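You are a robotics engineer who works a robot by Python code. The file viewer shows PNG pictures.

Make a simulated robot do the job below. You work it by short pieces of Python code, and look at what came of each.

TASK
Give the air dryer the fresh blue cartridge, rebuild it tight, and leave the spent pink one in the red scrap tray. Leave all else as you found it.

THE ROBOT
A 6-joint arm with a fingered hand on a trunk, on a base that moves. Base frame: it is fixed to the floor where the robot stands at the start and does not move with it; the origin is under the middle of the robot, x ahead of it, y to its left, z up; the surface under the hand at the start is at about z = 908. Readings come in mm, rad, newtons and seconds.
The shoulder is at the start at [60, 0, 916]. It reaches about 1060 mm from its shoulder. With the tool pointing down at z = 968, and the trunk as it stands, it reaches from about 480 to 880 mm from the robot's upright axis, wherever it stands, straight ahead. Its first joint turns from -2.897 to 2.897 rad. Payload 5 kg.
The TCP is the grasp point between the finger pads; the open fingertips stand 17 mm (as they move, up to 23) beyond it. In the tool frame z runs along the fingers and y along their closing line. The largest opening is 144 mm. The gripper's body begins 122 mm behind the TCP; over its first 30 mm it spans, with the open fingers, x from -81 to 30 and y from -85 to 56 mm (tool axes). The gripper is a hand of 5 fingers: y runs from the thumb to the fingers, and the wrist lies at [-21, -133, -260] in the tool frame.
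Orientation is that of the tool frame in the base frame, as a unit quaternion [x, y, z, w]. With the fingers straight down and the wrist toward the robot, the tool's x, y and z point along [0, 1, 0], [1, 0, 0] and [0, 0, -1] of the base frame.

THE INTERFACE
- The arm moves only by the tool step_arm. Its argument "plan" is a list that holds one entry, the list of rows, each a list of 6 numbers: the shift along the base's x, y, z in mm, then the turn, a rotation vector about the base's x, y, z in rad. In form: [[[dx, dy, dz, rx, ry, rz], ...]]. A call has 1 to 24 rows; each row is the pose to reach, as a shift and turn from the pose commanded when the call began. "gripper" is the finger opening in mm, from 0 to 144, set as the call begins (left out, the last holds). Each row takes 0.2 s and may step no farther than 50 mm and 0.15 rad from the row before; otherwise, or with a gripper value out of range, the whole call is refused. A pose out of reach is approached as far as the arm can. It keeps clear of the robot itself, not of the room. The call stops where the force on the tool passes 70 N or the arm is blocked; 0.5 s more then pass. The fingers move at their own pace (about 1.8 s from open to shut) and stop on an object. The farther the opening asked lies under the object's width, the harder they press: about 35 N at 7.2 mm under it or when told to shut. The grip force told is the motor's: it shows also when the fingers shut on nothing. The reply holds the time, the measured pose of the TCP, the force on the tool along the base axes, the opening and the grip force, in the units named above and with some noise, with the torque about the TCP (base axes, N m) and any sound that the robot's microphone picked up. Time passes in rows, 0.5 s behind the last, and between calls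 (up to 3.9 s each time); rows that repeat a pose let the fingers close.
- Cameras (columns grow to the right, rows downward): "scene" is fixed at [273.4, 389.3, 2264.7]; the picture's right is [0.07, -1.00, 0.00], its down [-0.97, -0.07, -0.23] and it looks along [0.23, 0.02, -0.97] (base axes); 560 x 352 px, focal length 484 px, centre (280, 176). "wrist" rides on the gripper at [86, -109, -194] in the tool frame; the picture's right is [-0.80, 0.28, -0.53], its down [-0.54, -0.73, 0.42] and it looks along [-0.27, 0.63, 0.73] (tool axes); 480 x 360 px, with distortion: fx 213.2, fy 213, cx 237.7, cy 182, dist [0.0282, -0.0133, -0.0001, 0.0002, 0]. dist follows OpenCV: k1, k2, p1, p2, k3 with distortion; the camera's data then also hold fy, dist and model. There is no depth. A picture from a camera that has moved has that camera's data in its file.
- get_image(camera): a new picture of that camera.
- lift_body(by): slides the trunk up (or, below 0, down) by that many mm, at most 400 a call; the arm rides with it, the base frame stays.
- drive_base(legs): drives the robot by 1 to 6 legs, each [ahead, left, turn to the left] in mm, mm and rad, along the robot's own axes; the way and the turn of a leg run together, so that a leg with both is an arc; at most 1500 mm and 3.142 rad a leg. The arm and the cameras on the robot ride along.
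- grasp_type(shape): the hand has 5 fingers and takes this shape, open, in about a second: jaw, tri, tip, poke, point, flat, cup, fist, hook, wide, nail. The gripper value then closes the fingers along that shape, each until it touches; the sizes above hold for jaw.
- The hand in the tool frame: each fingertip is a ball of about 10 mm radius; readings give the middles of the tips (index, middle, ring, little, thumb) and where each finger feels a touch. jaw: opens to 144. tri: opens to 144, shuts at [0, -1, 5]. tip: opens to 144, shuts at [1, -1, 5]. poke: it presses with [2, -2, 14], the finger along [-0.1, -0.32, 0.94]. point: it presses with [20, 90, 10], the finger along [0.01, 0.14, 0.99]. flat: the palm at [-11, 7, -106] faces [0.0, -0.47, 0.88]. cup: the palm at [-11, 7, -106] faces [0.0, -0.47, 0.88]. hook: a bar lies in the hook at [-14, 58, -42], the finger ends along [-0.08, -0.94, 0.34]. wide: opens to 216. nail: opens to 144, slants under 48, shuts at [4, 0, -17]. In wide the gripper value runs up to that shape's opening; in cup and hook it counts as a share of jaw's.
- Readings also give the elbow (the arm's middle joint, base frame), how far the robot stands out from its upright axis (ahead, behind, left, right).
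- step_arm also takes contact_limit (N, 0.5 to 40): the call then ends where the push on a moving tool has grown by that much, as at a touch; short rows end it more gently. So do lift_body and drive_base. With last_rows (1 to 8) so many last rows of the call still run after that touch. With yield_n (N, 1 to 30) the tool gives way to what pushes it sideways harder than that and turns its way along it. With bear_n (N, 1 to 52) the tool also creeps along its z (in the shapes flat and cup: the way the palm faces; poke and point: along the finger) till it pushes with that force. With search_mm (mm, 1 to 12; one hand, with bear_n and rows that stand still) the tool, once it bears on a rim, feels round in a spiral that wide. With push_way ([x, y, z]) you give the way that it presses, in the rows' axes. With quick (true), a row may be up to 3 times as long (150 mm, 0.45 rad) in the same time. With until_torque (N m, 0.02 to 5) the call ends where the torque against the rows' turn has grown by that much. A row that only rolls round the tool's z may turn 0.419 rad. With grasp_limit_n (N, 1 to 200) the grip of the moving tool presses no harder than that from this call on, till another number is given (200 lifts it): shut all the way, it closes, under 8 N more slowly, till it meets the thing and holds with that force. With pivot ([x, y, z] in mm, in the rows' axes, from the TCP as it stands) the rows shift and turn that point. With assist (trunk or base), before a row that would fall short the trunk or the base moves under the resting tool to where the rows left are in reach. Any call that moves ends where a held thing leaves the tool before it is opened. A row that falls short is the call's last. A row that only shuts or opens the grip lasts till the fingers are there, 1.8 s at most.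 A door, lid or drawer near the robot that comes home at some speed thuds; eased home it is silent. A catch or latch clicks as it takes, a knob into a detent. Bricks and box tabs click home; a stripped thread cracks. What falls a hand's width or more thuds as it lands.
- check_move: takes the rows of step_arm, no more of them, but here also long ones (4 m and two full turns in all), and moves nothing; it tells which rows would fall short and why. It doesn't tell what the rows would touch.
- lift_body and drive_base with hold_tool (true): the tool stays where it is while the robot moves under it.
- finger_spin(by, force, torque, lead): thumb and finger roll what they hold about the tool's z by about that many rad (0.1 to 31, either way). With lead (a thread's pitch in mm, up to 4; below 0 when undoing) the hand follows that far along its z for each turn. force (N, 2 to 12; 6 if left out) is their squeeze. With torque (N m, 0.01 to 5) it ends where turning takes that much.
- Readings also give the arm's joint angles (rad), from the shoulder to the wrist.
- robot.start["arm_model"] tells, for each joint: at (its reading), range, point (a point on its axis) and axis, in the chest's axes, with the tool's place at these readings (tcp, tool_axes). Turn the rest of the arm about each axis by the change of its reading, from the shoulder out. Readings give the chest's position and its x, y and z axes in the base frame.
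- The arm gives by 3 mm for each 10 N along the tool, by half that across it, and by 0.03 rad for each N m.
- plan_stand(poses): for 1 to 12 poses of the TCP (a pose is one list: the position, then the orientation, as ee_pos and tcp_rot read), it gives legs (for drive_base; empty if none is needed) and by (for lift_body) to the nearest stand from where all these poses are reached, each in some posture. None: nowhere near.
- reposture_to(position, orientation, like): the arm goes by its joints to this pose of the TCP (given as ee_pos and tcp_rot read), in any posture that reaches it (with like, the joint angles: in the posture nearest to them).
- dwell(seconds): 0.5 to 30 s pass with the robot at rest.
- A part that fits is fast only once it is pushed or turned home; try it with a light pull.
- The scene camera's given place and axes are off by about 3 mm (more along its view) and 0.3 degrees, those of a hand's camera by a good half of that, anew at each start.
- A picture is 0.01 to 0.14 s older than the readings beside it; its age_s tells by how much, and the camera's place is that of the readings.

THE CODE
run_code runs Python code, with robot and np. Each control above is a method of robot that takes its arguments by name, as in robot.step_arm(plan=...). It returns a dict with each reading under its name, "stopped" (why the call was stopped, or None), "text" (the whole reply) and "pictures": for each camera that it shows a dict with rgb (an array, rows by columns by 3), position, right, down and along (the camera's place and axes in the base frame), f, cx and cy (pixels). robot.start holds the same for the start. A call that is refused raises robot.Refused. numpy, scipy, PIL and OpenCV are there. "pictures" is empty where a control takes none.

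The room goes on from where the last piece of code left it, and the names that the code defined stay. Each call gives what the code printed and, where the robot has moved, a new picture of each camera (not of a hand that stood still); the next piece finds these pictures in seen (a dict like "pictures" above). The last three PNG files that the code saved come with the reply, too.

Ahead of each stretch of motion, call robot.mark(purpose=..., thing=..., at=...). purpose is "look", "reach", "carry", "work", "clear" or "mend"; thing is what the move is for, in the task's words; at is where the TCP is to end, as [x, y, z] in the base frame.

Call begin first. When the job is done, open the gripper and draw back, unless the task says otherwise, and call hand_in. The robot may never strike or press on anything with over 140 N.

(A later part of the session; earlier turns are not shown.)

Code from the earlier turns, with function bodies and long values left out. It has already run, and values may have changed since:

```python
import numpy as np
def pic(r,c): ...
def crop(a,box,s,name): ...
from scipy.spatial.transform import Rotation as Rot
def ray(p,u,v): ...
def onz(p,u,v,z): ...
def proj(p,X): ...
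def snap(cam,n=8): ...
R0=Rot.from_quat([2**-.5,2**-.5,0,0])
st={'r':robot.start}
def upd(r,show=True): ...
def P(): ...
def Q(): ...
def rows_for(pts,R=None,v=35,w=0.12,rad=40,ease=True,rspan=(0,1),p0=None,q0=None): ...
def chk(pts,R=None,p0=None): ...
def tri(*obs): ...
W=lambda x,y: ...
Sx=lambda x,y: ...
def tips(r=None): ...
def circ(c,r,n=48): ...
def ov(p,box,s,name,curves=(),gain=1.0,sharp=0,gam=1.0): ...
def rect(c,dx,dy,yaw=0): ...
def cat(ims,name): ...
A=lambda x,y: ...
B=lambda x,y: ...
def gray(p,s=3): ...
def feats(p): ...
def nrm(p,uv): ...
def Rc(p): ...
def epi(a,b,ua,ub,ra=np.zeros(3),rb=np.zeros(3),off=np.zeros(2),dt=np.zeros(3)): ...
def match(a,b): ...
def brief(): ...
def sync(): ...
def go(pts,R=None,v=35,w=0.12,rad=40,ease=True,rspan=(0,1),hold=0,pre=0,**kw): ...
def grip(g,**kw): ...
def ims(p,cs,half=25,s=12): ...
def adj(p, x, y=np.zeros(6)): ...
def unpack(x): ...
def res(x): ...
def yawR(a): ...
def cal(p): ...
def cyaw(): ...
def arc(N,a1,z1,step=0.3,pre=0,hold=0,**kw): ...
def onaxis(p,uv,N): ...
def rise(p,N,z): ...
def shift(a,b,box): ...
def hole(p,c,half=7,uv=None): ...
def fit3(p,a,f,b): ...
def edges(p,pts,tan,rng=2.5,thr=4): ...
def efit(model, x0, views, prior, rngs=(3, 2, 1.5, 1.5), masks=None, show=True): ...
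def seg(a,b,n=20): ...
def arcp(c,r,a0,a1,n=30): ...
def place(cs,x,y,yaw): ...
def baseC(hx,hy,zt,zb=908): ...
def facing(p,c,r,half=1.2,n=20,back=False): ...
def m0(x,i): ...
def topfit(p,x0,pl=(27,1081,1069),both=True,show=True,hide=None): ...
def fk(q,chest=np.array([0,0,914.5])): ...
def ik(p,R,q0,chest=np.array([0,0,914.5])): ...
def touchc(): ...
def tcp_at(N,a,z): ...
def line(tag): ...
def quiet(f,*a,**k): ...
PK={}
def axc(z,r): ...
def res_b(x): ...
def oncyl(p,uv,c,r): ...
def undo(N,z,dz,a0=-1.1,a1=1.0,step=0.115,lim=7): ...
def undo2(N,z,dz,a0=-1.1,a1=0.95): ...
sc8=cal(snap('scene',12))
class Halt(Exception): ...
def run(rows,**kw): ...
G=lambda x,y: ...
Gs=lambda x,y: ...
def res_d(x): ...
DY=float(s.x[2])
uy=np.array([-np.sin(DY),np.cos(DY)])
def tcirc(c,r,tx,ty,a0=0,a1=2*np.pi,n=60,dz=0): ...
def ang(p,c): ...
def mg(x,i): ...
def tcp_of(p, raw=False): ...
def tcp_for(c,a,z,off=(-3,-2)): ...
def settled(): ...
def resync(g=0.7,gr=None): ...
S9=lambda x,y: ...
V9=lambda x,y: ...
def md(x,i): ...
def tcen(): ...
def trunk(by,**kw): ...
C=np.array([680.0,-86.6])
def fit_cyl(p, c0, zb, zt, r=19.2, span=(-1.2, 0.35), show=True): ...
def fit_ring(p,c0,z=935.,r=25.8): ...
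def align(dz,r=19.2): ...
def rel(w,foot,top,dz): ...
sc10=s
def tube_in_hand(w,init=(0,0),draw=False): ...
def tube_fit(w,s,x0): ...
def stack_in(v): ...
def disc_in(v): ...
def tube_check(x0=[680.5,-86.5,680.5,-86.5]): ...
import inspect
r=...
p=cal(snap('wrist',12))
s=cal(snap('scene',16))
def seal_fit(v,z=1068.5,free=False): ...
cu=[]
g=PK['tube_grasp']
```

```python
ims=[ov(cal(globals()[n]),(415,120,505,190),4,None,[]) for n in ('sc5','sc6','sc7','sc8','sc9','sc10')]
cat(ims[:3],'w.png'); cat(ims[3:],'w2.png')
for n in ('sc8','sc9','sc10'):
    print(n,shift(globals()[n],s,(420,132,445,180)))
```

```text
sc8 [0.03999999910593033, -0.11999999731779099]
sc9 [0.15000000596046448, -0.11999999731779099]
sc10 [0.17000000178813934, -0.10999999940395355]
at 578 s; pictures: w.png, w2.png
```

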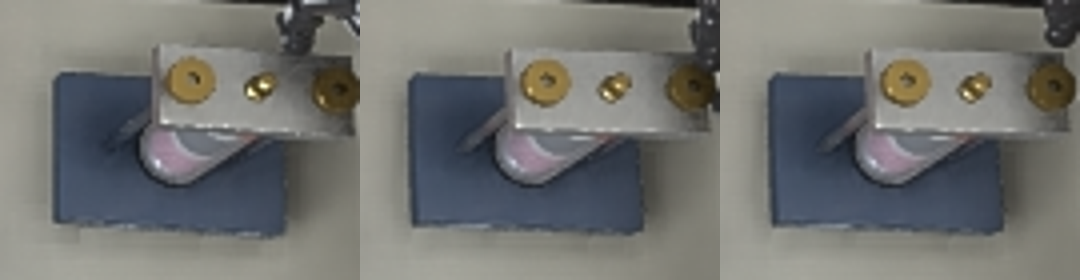

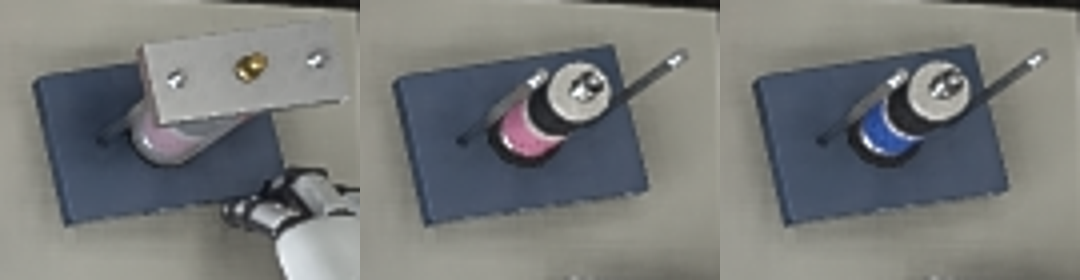

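```python
RL=C+46*uy[:2]; RR=C-46*uy[:2]; print(RL,RR)
def rodc(c,r=4):
    return [circ([*c,1097],r),circ([*c,1081],r),seg([*c,931],[*c,1097])]
cat([ov(p,(175,205,205,235),25,None,rodc(RL),sharp=1,gam=0.8),ov(p,(228,242,258,272),25,None,rodc(RR),sharp=1,gam=0.8)],'w.png')
s10=cal(sc10)
cat([ov(s10,(448,128,472,152),30,None,rodc(RL)),ov(s10,(485,123,509,147),30,None,rodc(RR))],'w2.png')
```

```text
[670.2 -41.6] [ 689.8 -131.6]
at 578 s; pictures: w.png, w2.png
```

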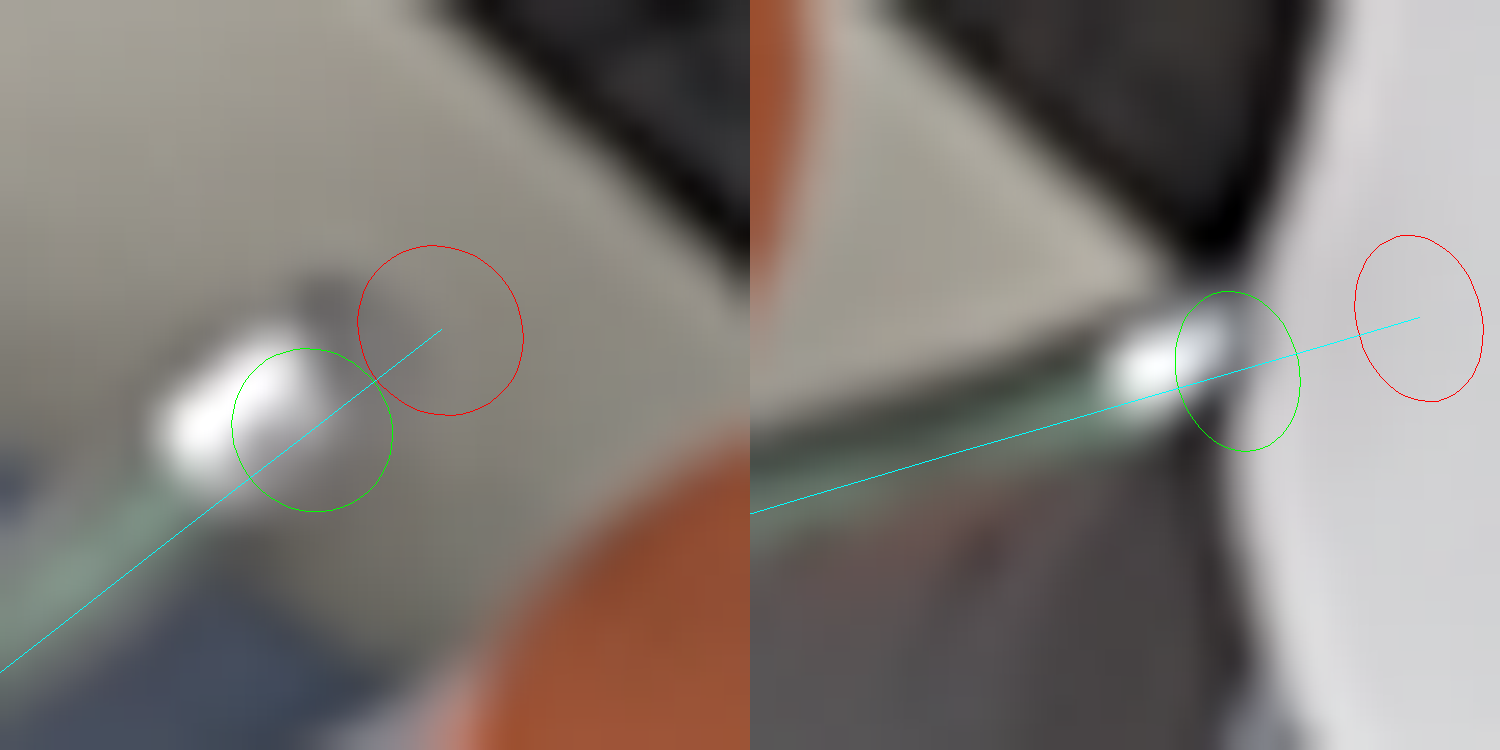

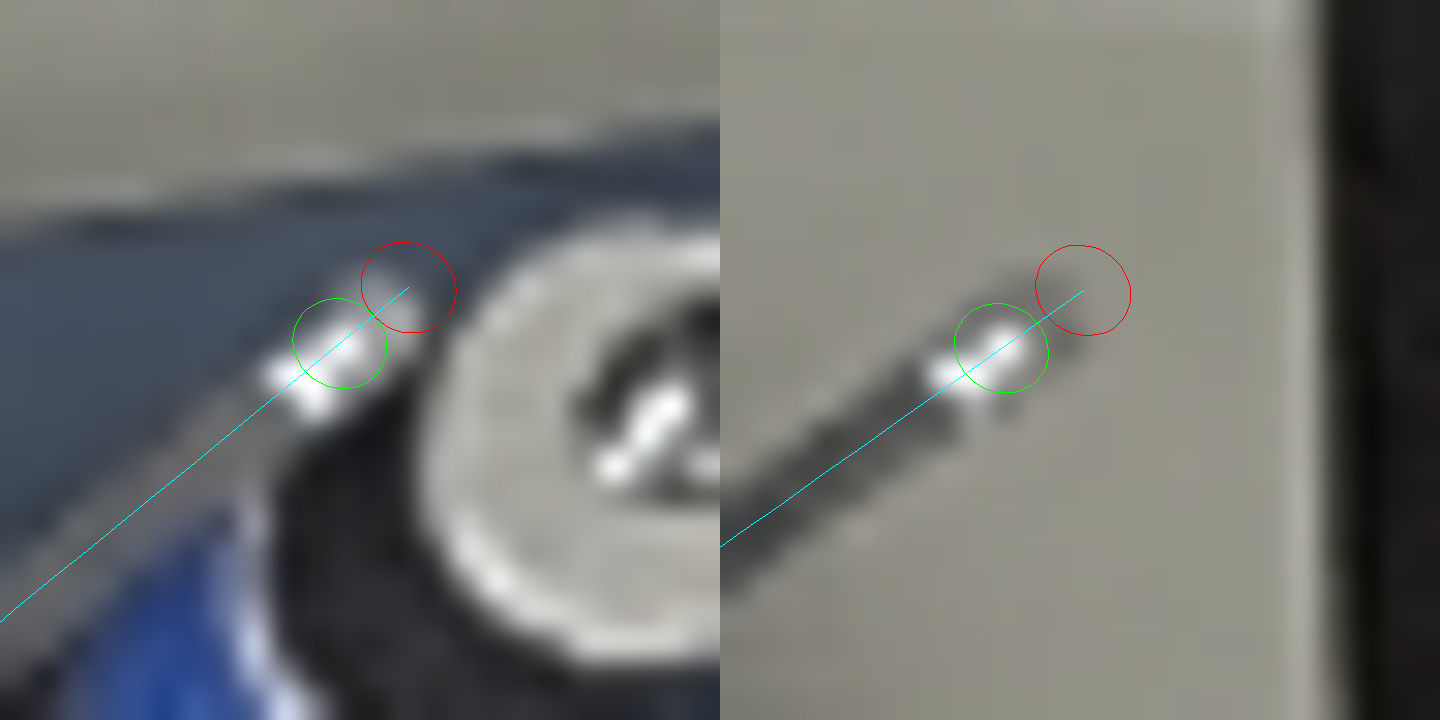

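```python
def sil(v,c,r,z0,z1,sg,n=30):
    c=np.array([*c,z0],float); d=np.linalg.norm((v['position']-c)[:2]); aa=ang(v,c)+sg*np.arccos(r/d); q=c+r*np.array([np.cos(aa),np.sin(aa),0]); return seg(q,[q[0],q[1],z1],n)
def tubem(v,z1=(1045,1010)):
    def m(x,i):
        cb=np.array([x[0],x[1],934]); a=ang(v,cb)
        return [sil(v,x[:2],x[2],945,z1[0],-1),sil(v,x[:2],x[2],945,z1[1],1),arcp(cb,x[2],a-1.3,a+1.3,30)]
    x=efit(m,[*(C+[0.5,0.5]),24.6],[v],[3,3,0.4],rngs=(1.5,1.2,1),show=False); return x,m(x,0)
def rodm(v,c,z0=960,z1=1070):
    def m(x,i): return [sil(v,x[:2],x[2],z0,z1,-1),sil(v,x[:2],x[2],z0,z1,1)]
    x=efit(m,[*c,4],[v],[2,2,0.5],rngs=(1.5,1.2,1),show=False); return x,m(x,0)
def lat(v,x,c):
    d=(np.array([*c,0])-v['position'])[:2]; d/=np.linalg.norm(d); e=np.array(x[:2])-c; return np.array([e@d,e@[-d[1],d[0]]])
pu=cal(PK['plate_up'])
ims=[]
for nm,v in (('now w',p),('orig w',pu),('now s',s),('orig s',cal(sc8))):
    xt,ct=tubem(v,(1045,1010) if 'now' in nm else (1010,1000)); xr,cr=rodm(v,RL,945,1070 if 'now' in nm else 1020)
    print(nm,'tube',xt,lat(v,xt,C),'rod',xr,lat(v,xr,RL))
    if 'now' in nm:
        xs_,cs=seal_fit(v); print('   seal',lat(v,xs_,C))
    else: cs=[]
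    ims.append(ov(v,(140,195,245,290),8,None,ct+cr+cs,sharp=1.5,gam=0.8) if 'w' == nm[-1] else ov(v,(435,120,495,170),14,None,ct+cr+cs))
cat(ims[:2],'w.png'); cat(ims[2:],'w2.png')
```

```text
now w tube [680.3 -85.1  25.4] [-0.5  1.4] rod [670.3 -41.5   4. ] [-0.   0.1]
   seal [-0.8  2.3]
orig w tube [683.1 -86.9  25.3] [2.9 1.1] rod [670.3 -41.4   4. ] [-0.   0.2]
now s tube [683.9 -87.4  25.5] [3.1 2.4] rod [670.7 -41.2   4.2] [-0.   0.7]
   seal [0.4 2.1]
orig s tube [679.7 -87.2  25.3] [ 0.3 -0.7] rod [669.6 -42.2   3.9] [ 0.  -0.8]
at 578 s; pictures: w.png, w2.png
```

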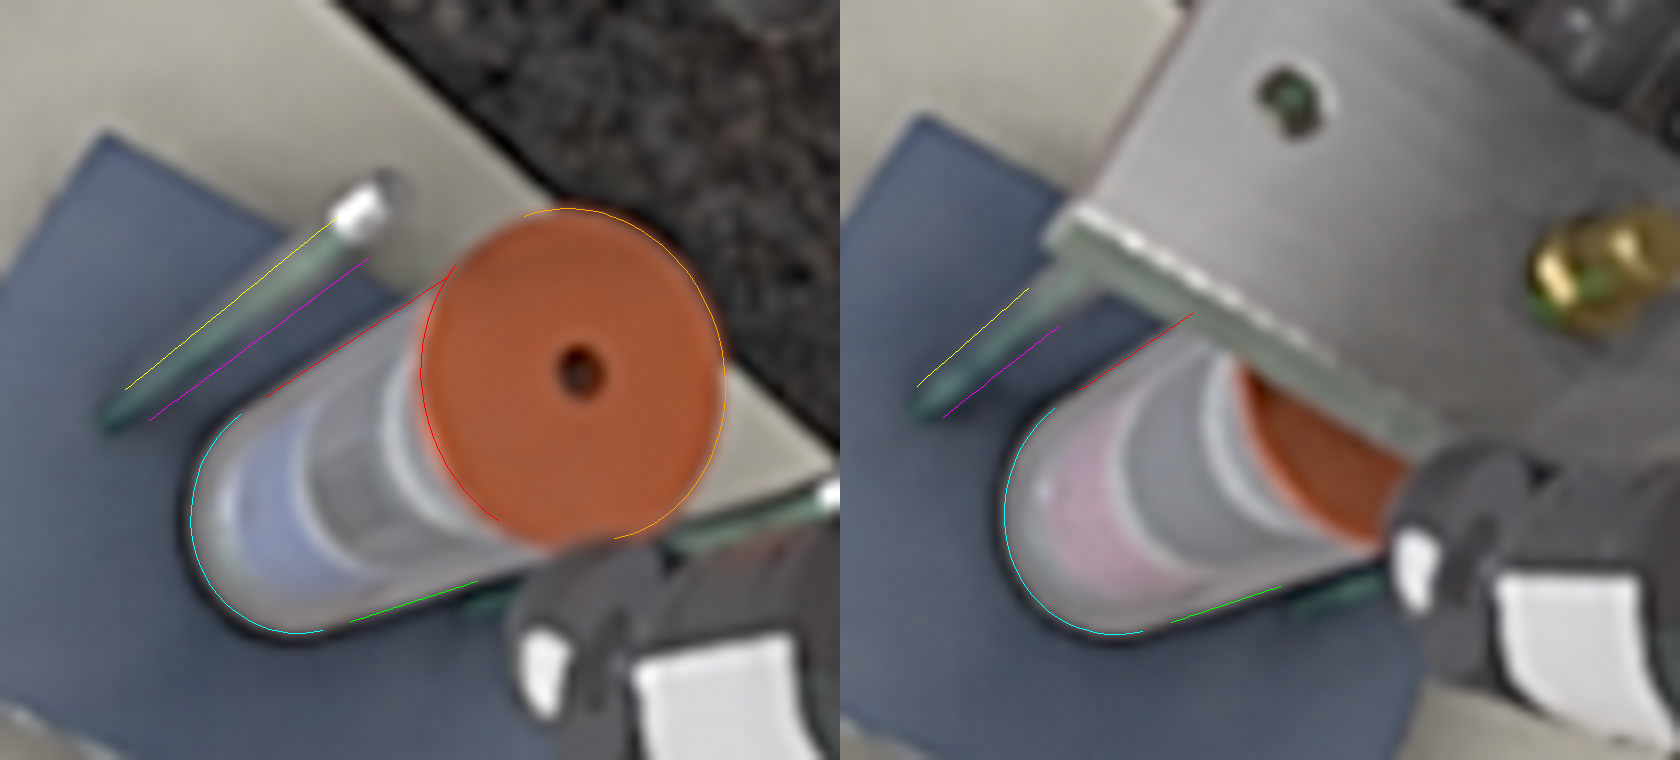

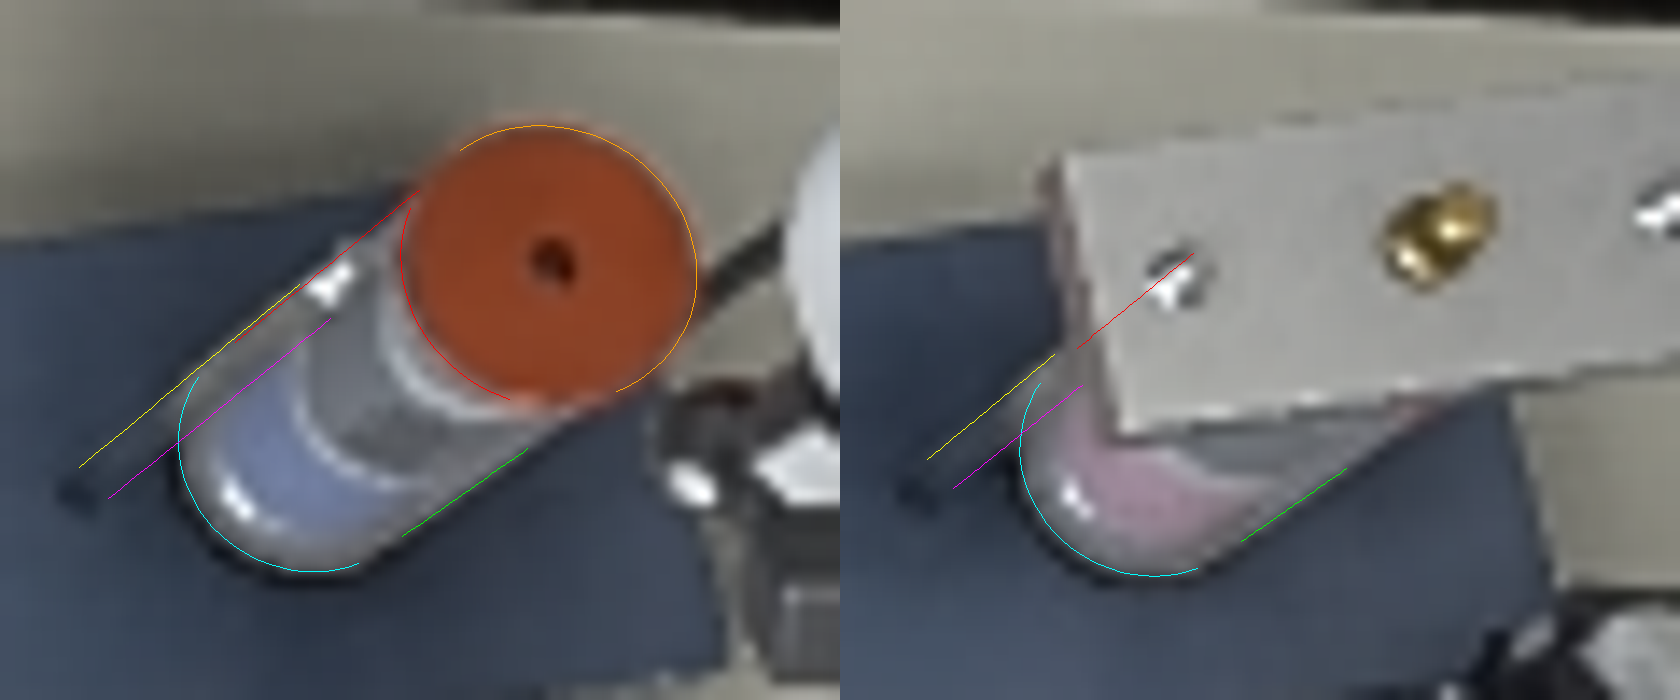

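```python
def plate_fit(v,x0,z,prior=(3,3,0.05),sides=(0,1,2,3)):
    def m(x,i):
        q=rect([x[0],x[1],z],54.8,124,x[2]); 
        cs=[seg(q[8*k]+(q[8*k+7]-q[8*k])*0.08,q[8*k]+(q[8*k+7]-q[8*k])*0.92,25) for k in sides]
        return cs
    x=efit(m,x0,[v],prior,rngs=(2,1.5,1.2,1),show=False); return x,m(x,0)
x,c=plate_fit(s,[545,-176,0],936,sides=(0,1)); print(x)
pp=PK['plate_park']; print(pp[0],(pp[1]*R0.inv()).as_rotvec())
pg=PK['plate_grasp']; print(pg[0],(pg[1]*R0.inv()).as_rotvec(),pg[2])
hs=[circ([x[0]-46*sg*np.sin(x[2]),x[1]+46*sg*np.cos(x[2]),936],4.5) for sg in (1,-1)]
cat([ov(s,(458,182,520,220),14,None,[rect([x[0],x[1],936],54.8,124,x[2])]+hs)],'w.png')
cat([ov(cal(pp[2]),(150,160,290,300),6,None,[],sharp=1,gam=0.8),ov(cal(pg[3]),(150,160,290,300),6,None,[],sharp=1,gam=0.8)],'w2.png')
```

```text
[ 547.8 -177.2   -0. ]
[ 548.7 -176.3  940.1] [-0. -0. -0.]
[ 681.   -86.3 1082.4] [-0.  -0.   0.2] [ 681.5  -84.8 1080.5]
at 578 s; pictures: w.png, w2.png
```

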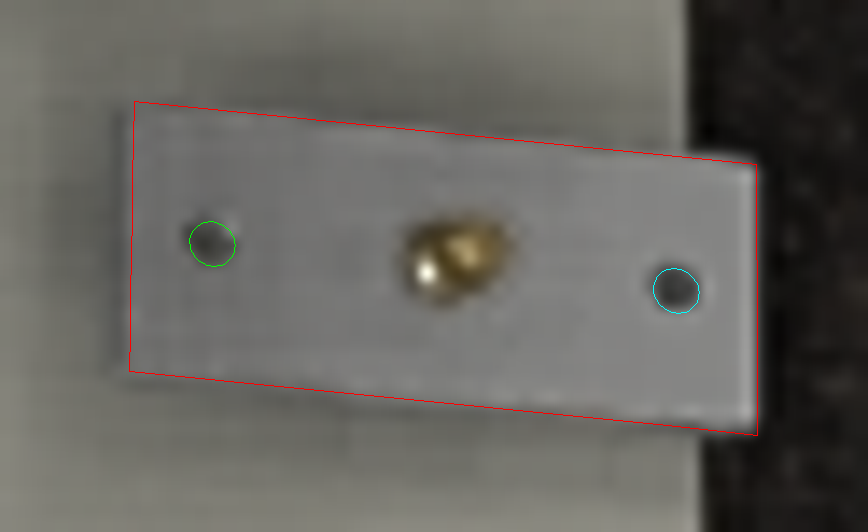

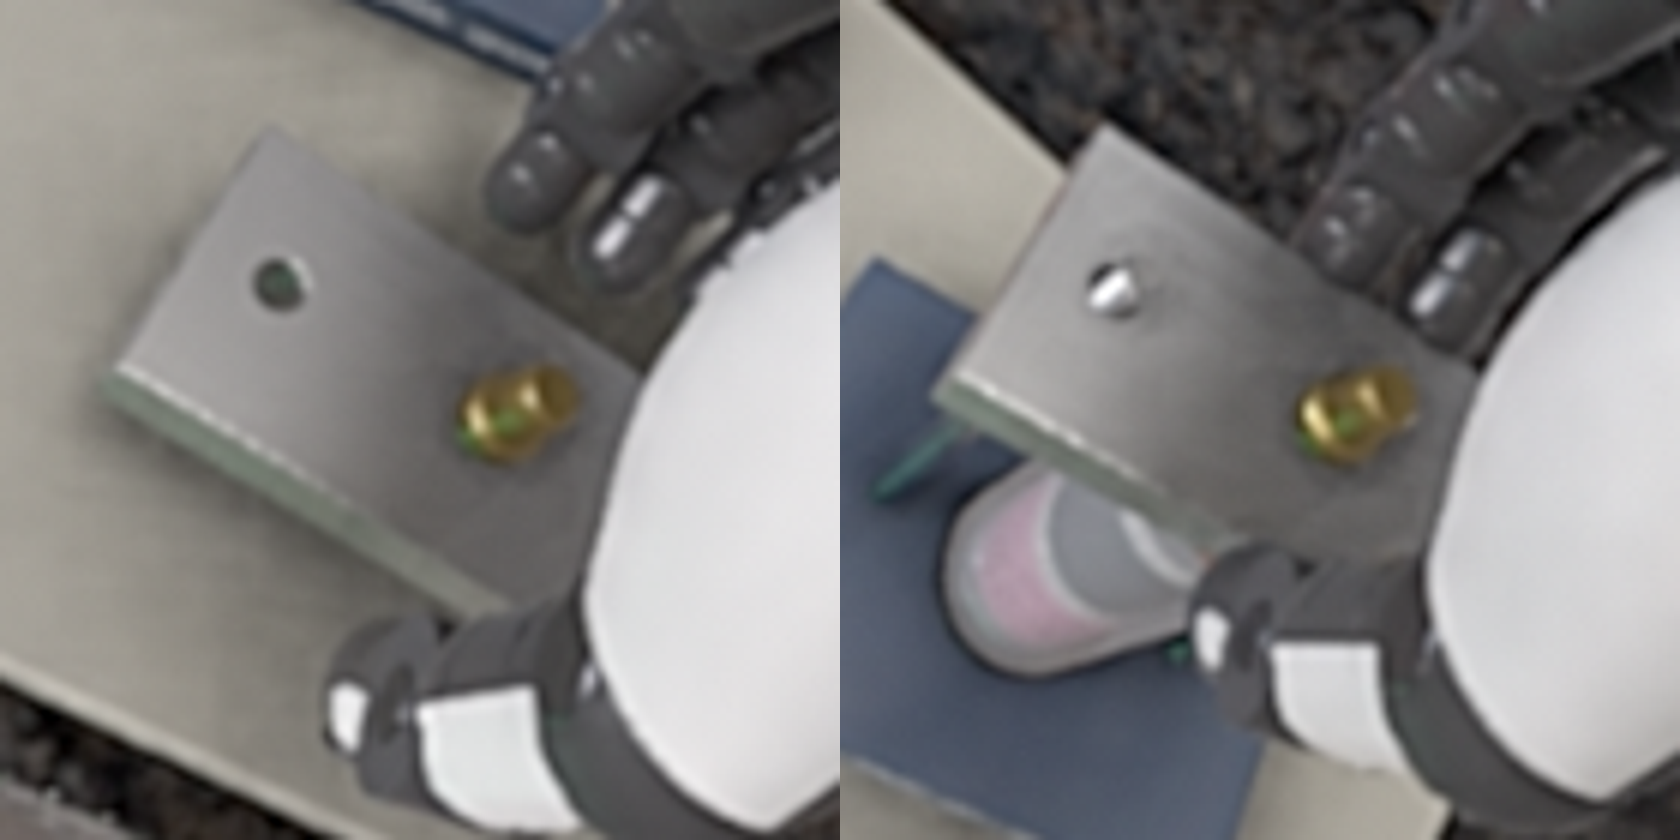

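```python
pts=[[600,-135,1130],[548.7,-176.3,1060],[548.7,-176.3,968]]
rows=rows_for(pts,yawR(0),32,0.12,50,True,(0.1,0.7),p0=st['cp'],q0=st['cq'])
print(len(rows), robot.check_move(plan=[rows])['text'])
robot.mark(purpose='reach',thing='top plate',at=[548.7,-176.3,939.5])
r=go(pts,yawR(0),v=32,rad=50,rspan=(0.1,0.7))
p=cal(snap('wrist',8)); print(settled()[0])
x,c=plate_fit(p,[546,-176,0],937,sides=(0,3)); print(x)
x2,c2=plate_fit(cal(pp[2]),[546,-176,0],937,sides=(0,3)); print(x2)
cat([ov(p,(150,160,290,320),6,None,c,sharp=1,gam=0.8),ov(cal(pp[2]),(150,160,290,320),6,None,c2,sharp=1,gam=0.8)],'w.png')
```

```text
12 every row is in reach
fingertips at the last pose, as now bent (base frame): [[597.0, -168.0, 961.0], [597.0, -193.0, 962.0], [597.0, -216.0, 967.0], [601.0, -238.0, 984.0], [499.0, -177.0, 962.0]]
t 580.9 pos [ 549.4 -178.3  968.3] err [ 0.7 -2.   0.3] rv [0.003, -0.003, -0.003] F [-0.2, 1.1, 0.3] T [0.01, -0.01, 0.0] w 76.4 gf 0.1 touch []  {}
[ 550.3 -177.   967.6]
[ 545.7 -175.1   -0. ]
[ 548.1 -176.7   -0. ]
at 581 s; pictures: scene, wrist, w.png
```

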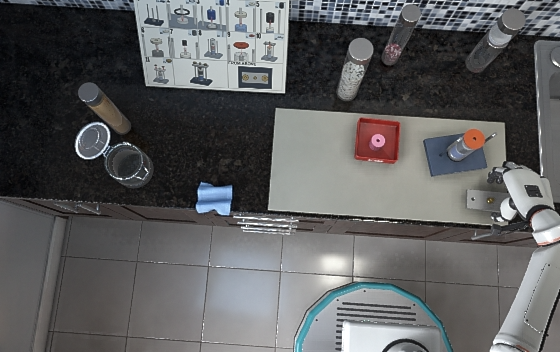

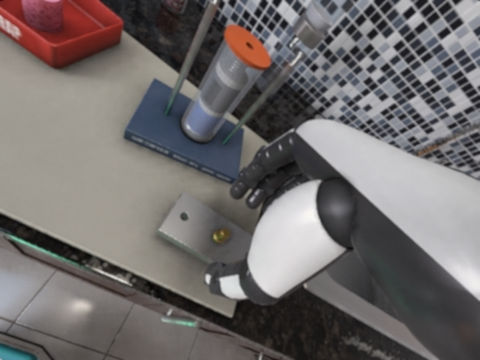

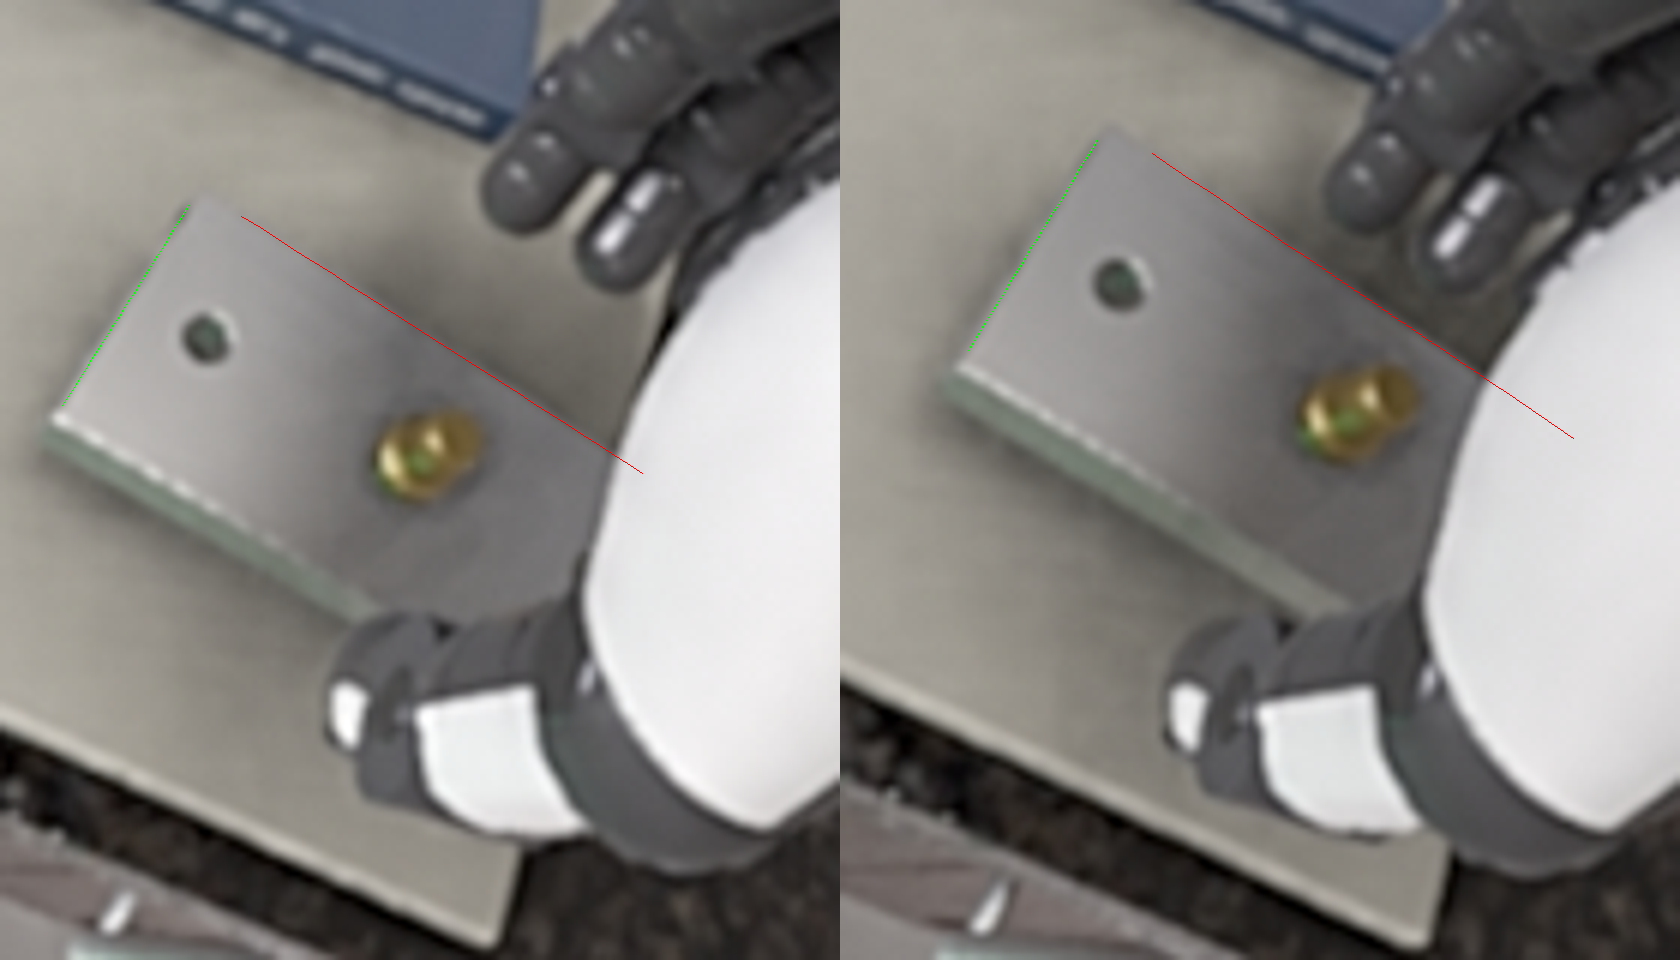

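```python
p=cal(snap('wrist',16))
cat([ov(p,(150,0,340,160),7,None,[],sharp=1.2,gam=0.85)],'w.png')
print(onz(p,*hole(p,[681,-85,1068.5],half=4),1068.5) if False else '')
```

```text
at 581 s; pictures: w.png
```

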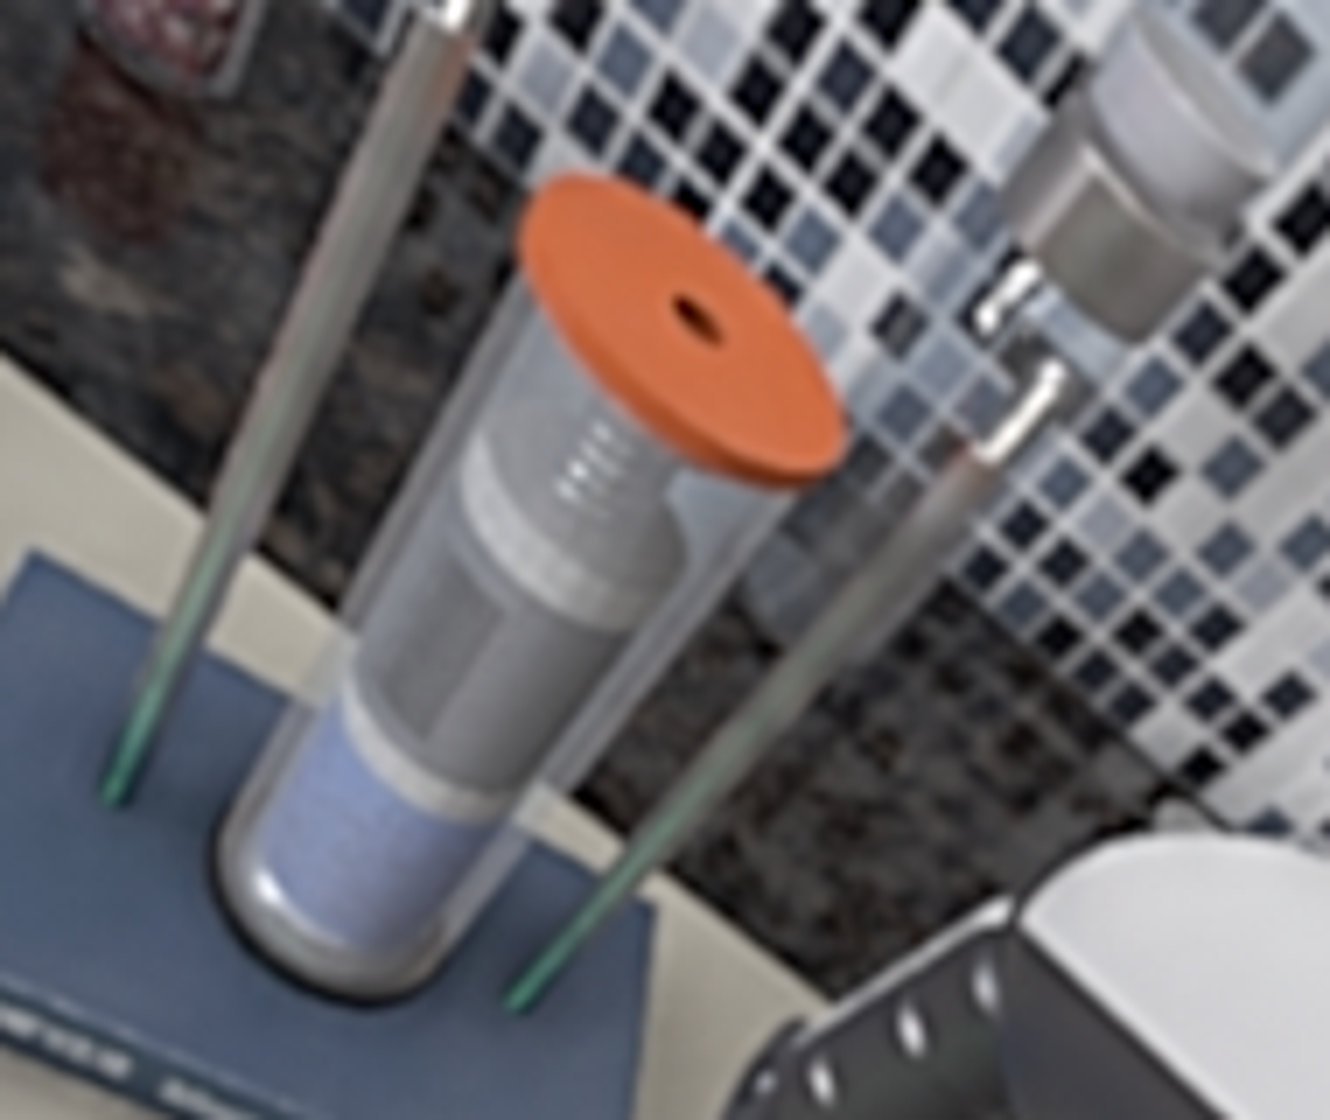

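```python
PK['side_view']=p
r=go([[548.0,-176.0,939.8]],v=14)
print(settled()[0])
r=grip(40,grasp_limit_n=14)
p=cal(snap('wrist',8)); print(settled()[0])
cat([ov(p,(150,160,290,300),6,None,[],sharp=1,gam=0.8),ov(cal(pg[3]),(150,160,290,300),6,None,[],sharp=1,gam=0.8)],'w.png')
```

```text
t 581.8 pos [ 548.7 -177.4  940. ] err [ 0.7 -1.4  0.2] rv [0.003, -0.003, -0.003] F [-0.4, -0.4, 0.8] T [0.01, 0.0, 0.0] w 76.4 gf 0.1 touch []  {}
[ 549.7 -175.7  940.8]
t 583.3 pos [ 548.3 -177.5  939.7] err [ 0.3 -1.5 -0.1] rv [0.001, -0.004, -0.003] F [0.06, -0.16, -0.17] T [-0.02, -0.02, 0.03] w 47.1 gf 13.8 touch [(0, [8.8, 24.8, 6.3]), (1, [-14.8, 24.5, 5.4]), (2, [-37.9, 22.0, 3.5]), (4, [-0.4, -30.1, 4.0])]  {}
[ 549.3 -176.9  939.4]
at 583 s; pictures: scene, wrist, w.png
```

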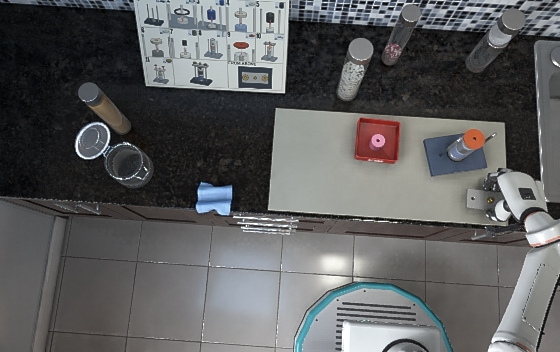

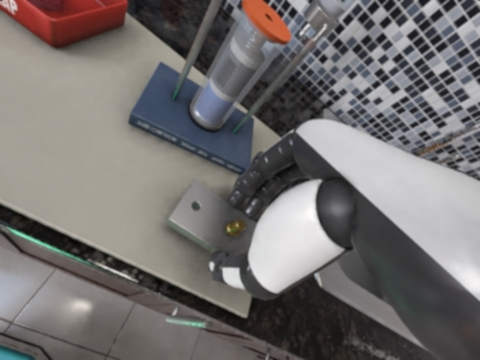

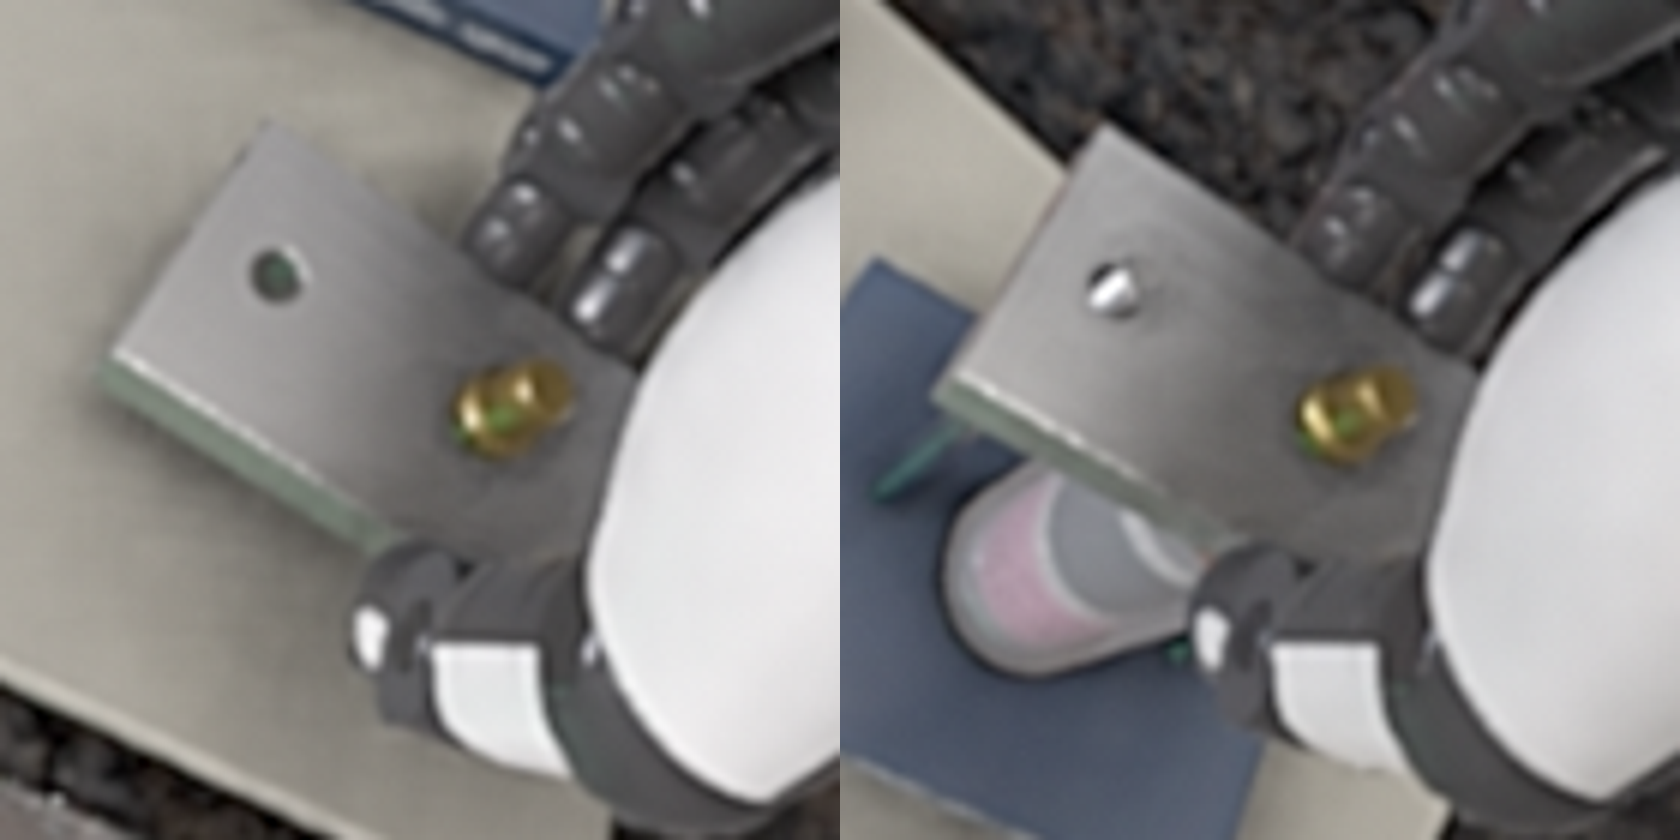

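```python
PK['plate_grasp2']=(P(),Q(),p)
robot.mark(purpose='carry',thing='top plate onto the rods',at=[681,-86.3,1082.4])
r=go([[548,-176,1060],[590,-148,1135],[665,-97,1135],[680.8,-86.2,1114]],yawR(0.215),v=30,rad=45,rspan=(0.2,0.85))
p=cal(snap('wrist',12)); s=cal(snap('scene',16)); print(settled()[0],(settled()[1]*R0.inv()).as_rotvec().round(4).tolist()); print(tcp_of(pu)[0],(tcp_of(pu)[1]*R0.inv()).as_rotvec().round(4).tolist())
cat([ov(p,(135,165,275,300),6,None,[],sharp=1,gam=0.8),ov(pu,(135,165,275,300),6,None,[],sharp=1,gam=0.8)],'w.png')
```

```text
t 586.7 pos [ 679.7  -86.5 1113.8] err [-1.1 -0.3 -0.2] rv [0.0, -0.003, 0.213] F [-0.6, 0.1, -3.2] T [-0.01, 0.04, 0.01] w 45.5 gf 13.8 touch [(0, [9.2, 25.3, 5.4]), (1, [-15.9, 23.7, 5.2]), (2, [-38.8, 23.4, 2.9]), (4, [-0.8, -30.3, 4.2])]  {}
[ 681.3  -85.7 1113. ] [0.0002, -0.0004, 0.2141]
[ 686.5  -87.2 1114.5] [-0.0052, -0.0045, 0.2146]
at 587 s; pictures: scene, wrist, w.png
```

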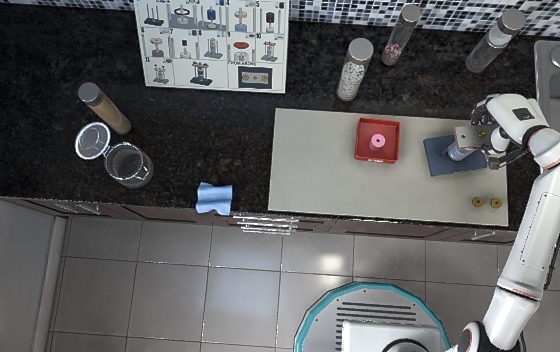

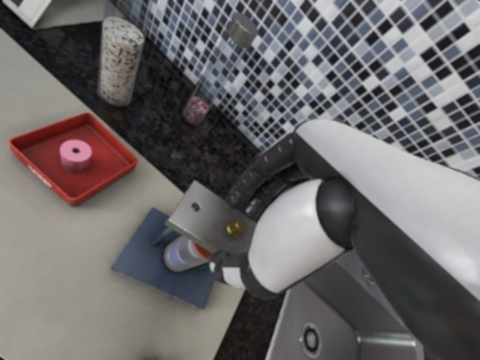

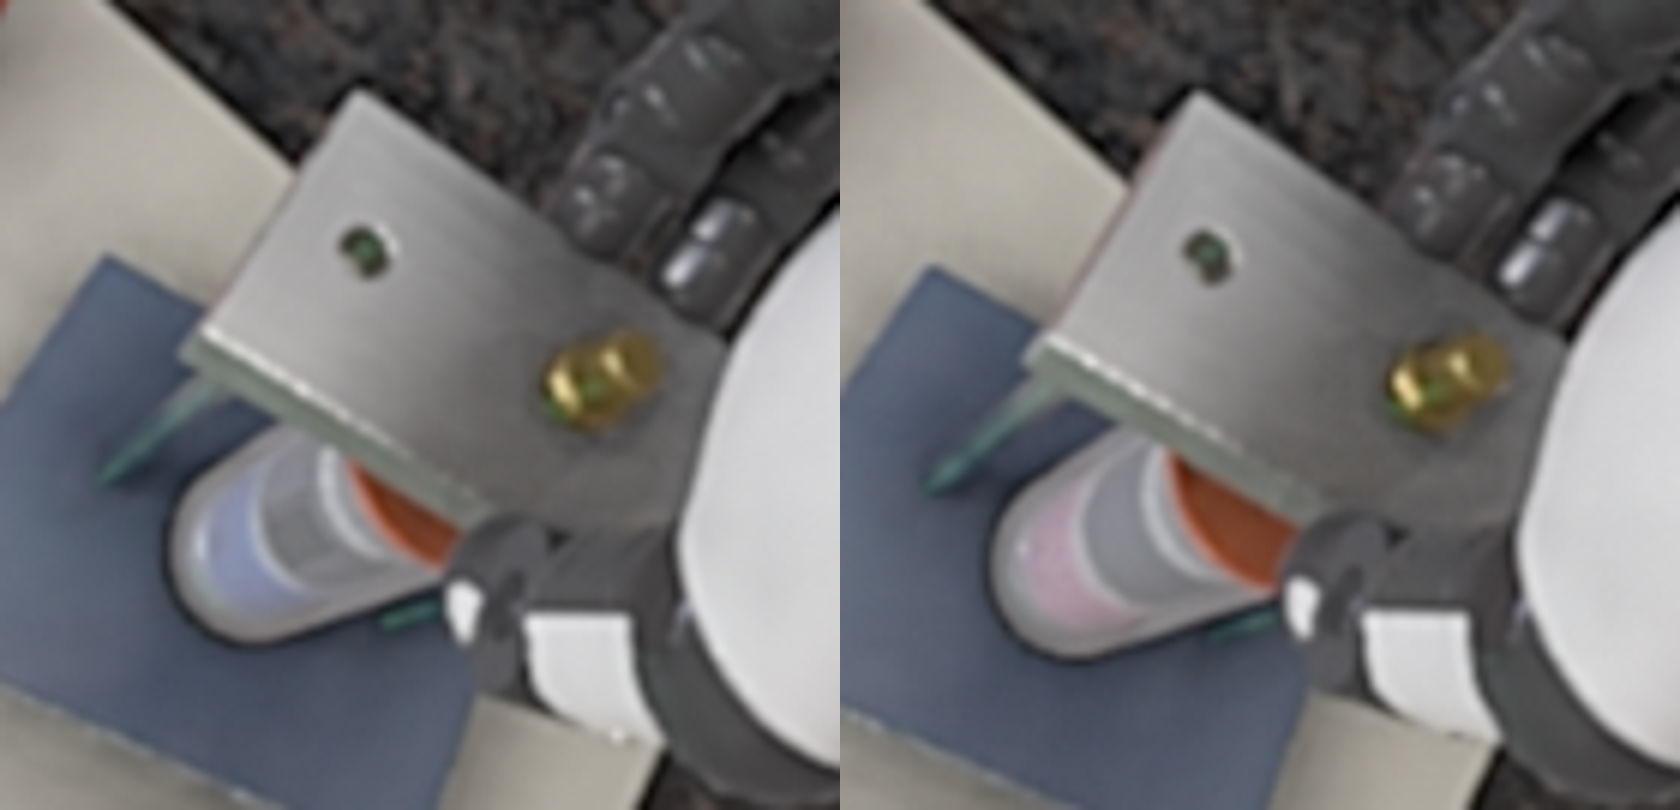

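```python
pgp=cal(pg[3])
def plate_curves(x,wrist=True):
    Rp=Rot.from_rotvec([0,0,x[3]])*Rot.from_rotvec([x[4],x[5],0]); c=np.array(x[:3]); T=lambda q:Rp.apply(q)+c
    a,b=27.4,62
    if wrist:
        cs=[seg([a,b-3,0],[a,22,0],25),seg([a-3,b,0],[-a+3,b,0],25),seg([-a,b-3,0],[-a,12,0],25),seg([-a,b-4,-12],[-a,14,-12],20),arcp([0,46,0],4.6,0,2*np.pi,24)]
    else:
        cs=[seg([a,b-3,0],[a,30,0],15),seg([a-3,b,0],[-a+3,b,0],25),seg([-a,b-3,0],[-a,5,0],25),arcp([0,46,0],4.6,0,2*np.pi,12)]
    return [T(q) for q in cs]
def pfit(views,x0,prior=(4,4,2,0.03,0.04,0.04)):
    x=efit(lambda x,i:plate_curves(x,'dist' in views[i]),x0,views,prior,rngs=(2,1.5,1.2,1)); return x
x0=pfit([pgp],[679,-86.6,1081,0.214,0,0],prior=(4,4,0.3,0.03,0.003,0.003))
x1=pfit([p],[679,-86,1112.5,0.214,0,0])
x1s=pfit([p,s],[679,-86,1112.5,0.214,0,0])
xu=pfit([pu],[684,-87,1113,0.214,0,0])
xs8=efit(lambda x,i:plate_curves(x,False),[680,-86.6,1081,0.214,0,0],[cal(sc8)],(4,4,0.1,0.03,0.001,0.001),rngs=(1.5,1.2,1))
cat([ov(pgp,(160,170,265,275),8,None,plate_curves(x0),sharp=1,gam=0.8),ov(p,(160,170,265,275),8,None,plate_curves(x1),sharp=1,gam=0.8)],'w.png')
cat([ov(cal(sc8),(440,118,505,165),13,None,plate_curves(xs8,False)),ov(s,(440,118,505,165),13,None,plate_curves(x1s,False))],'w2.png')
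```

```text
fit [678.097, -87.148, 1081.039, 0.21, -0.0, -0.0] n [48] med px 0.13
fit [678.212, -84.9, 1110.713, 0.193, 0.049, 0.014] n [97] med px 0.09
fit [677.935, -84.945, 1111.13, 0.188, 0.043, 0.016] n [97, 61] med px 0.12
fit [683.077, -86.926, 1113.54, 0.216, 0.058, 0.025] n [95] med px 0.12
fit [678.672, -85.567, 1080.996, 0.221, -0.0, 0.0] n [67] med px 0.14
at 587 s; pictures: w.png, w2.png
```

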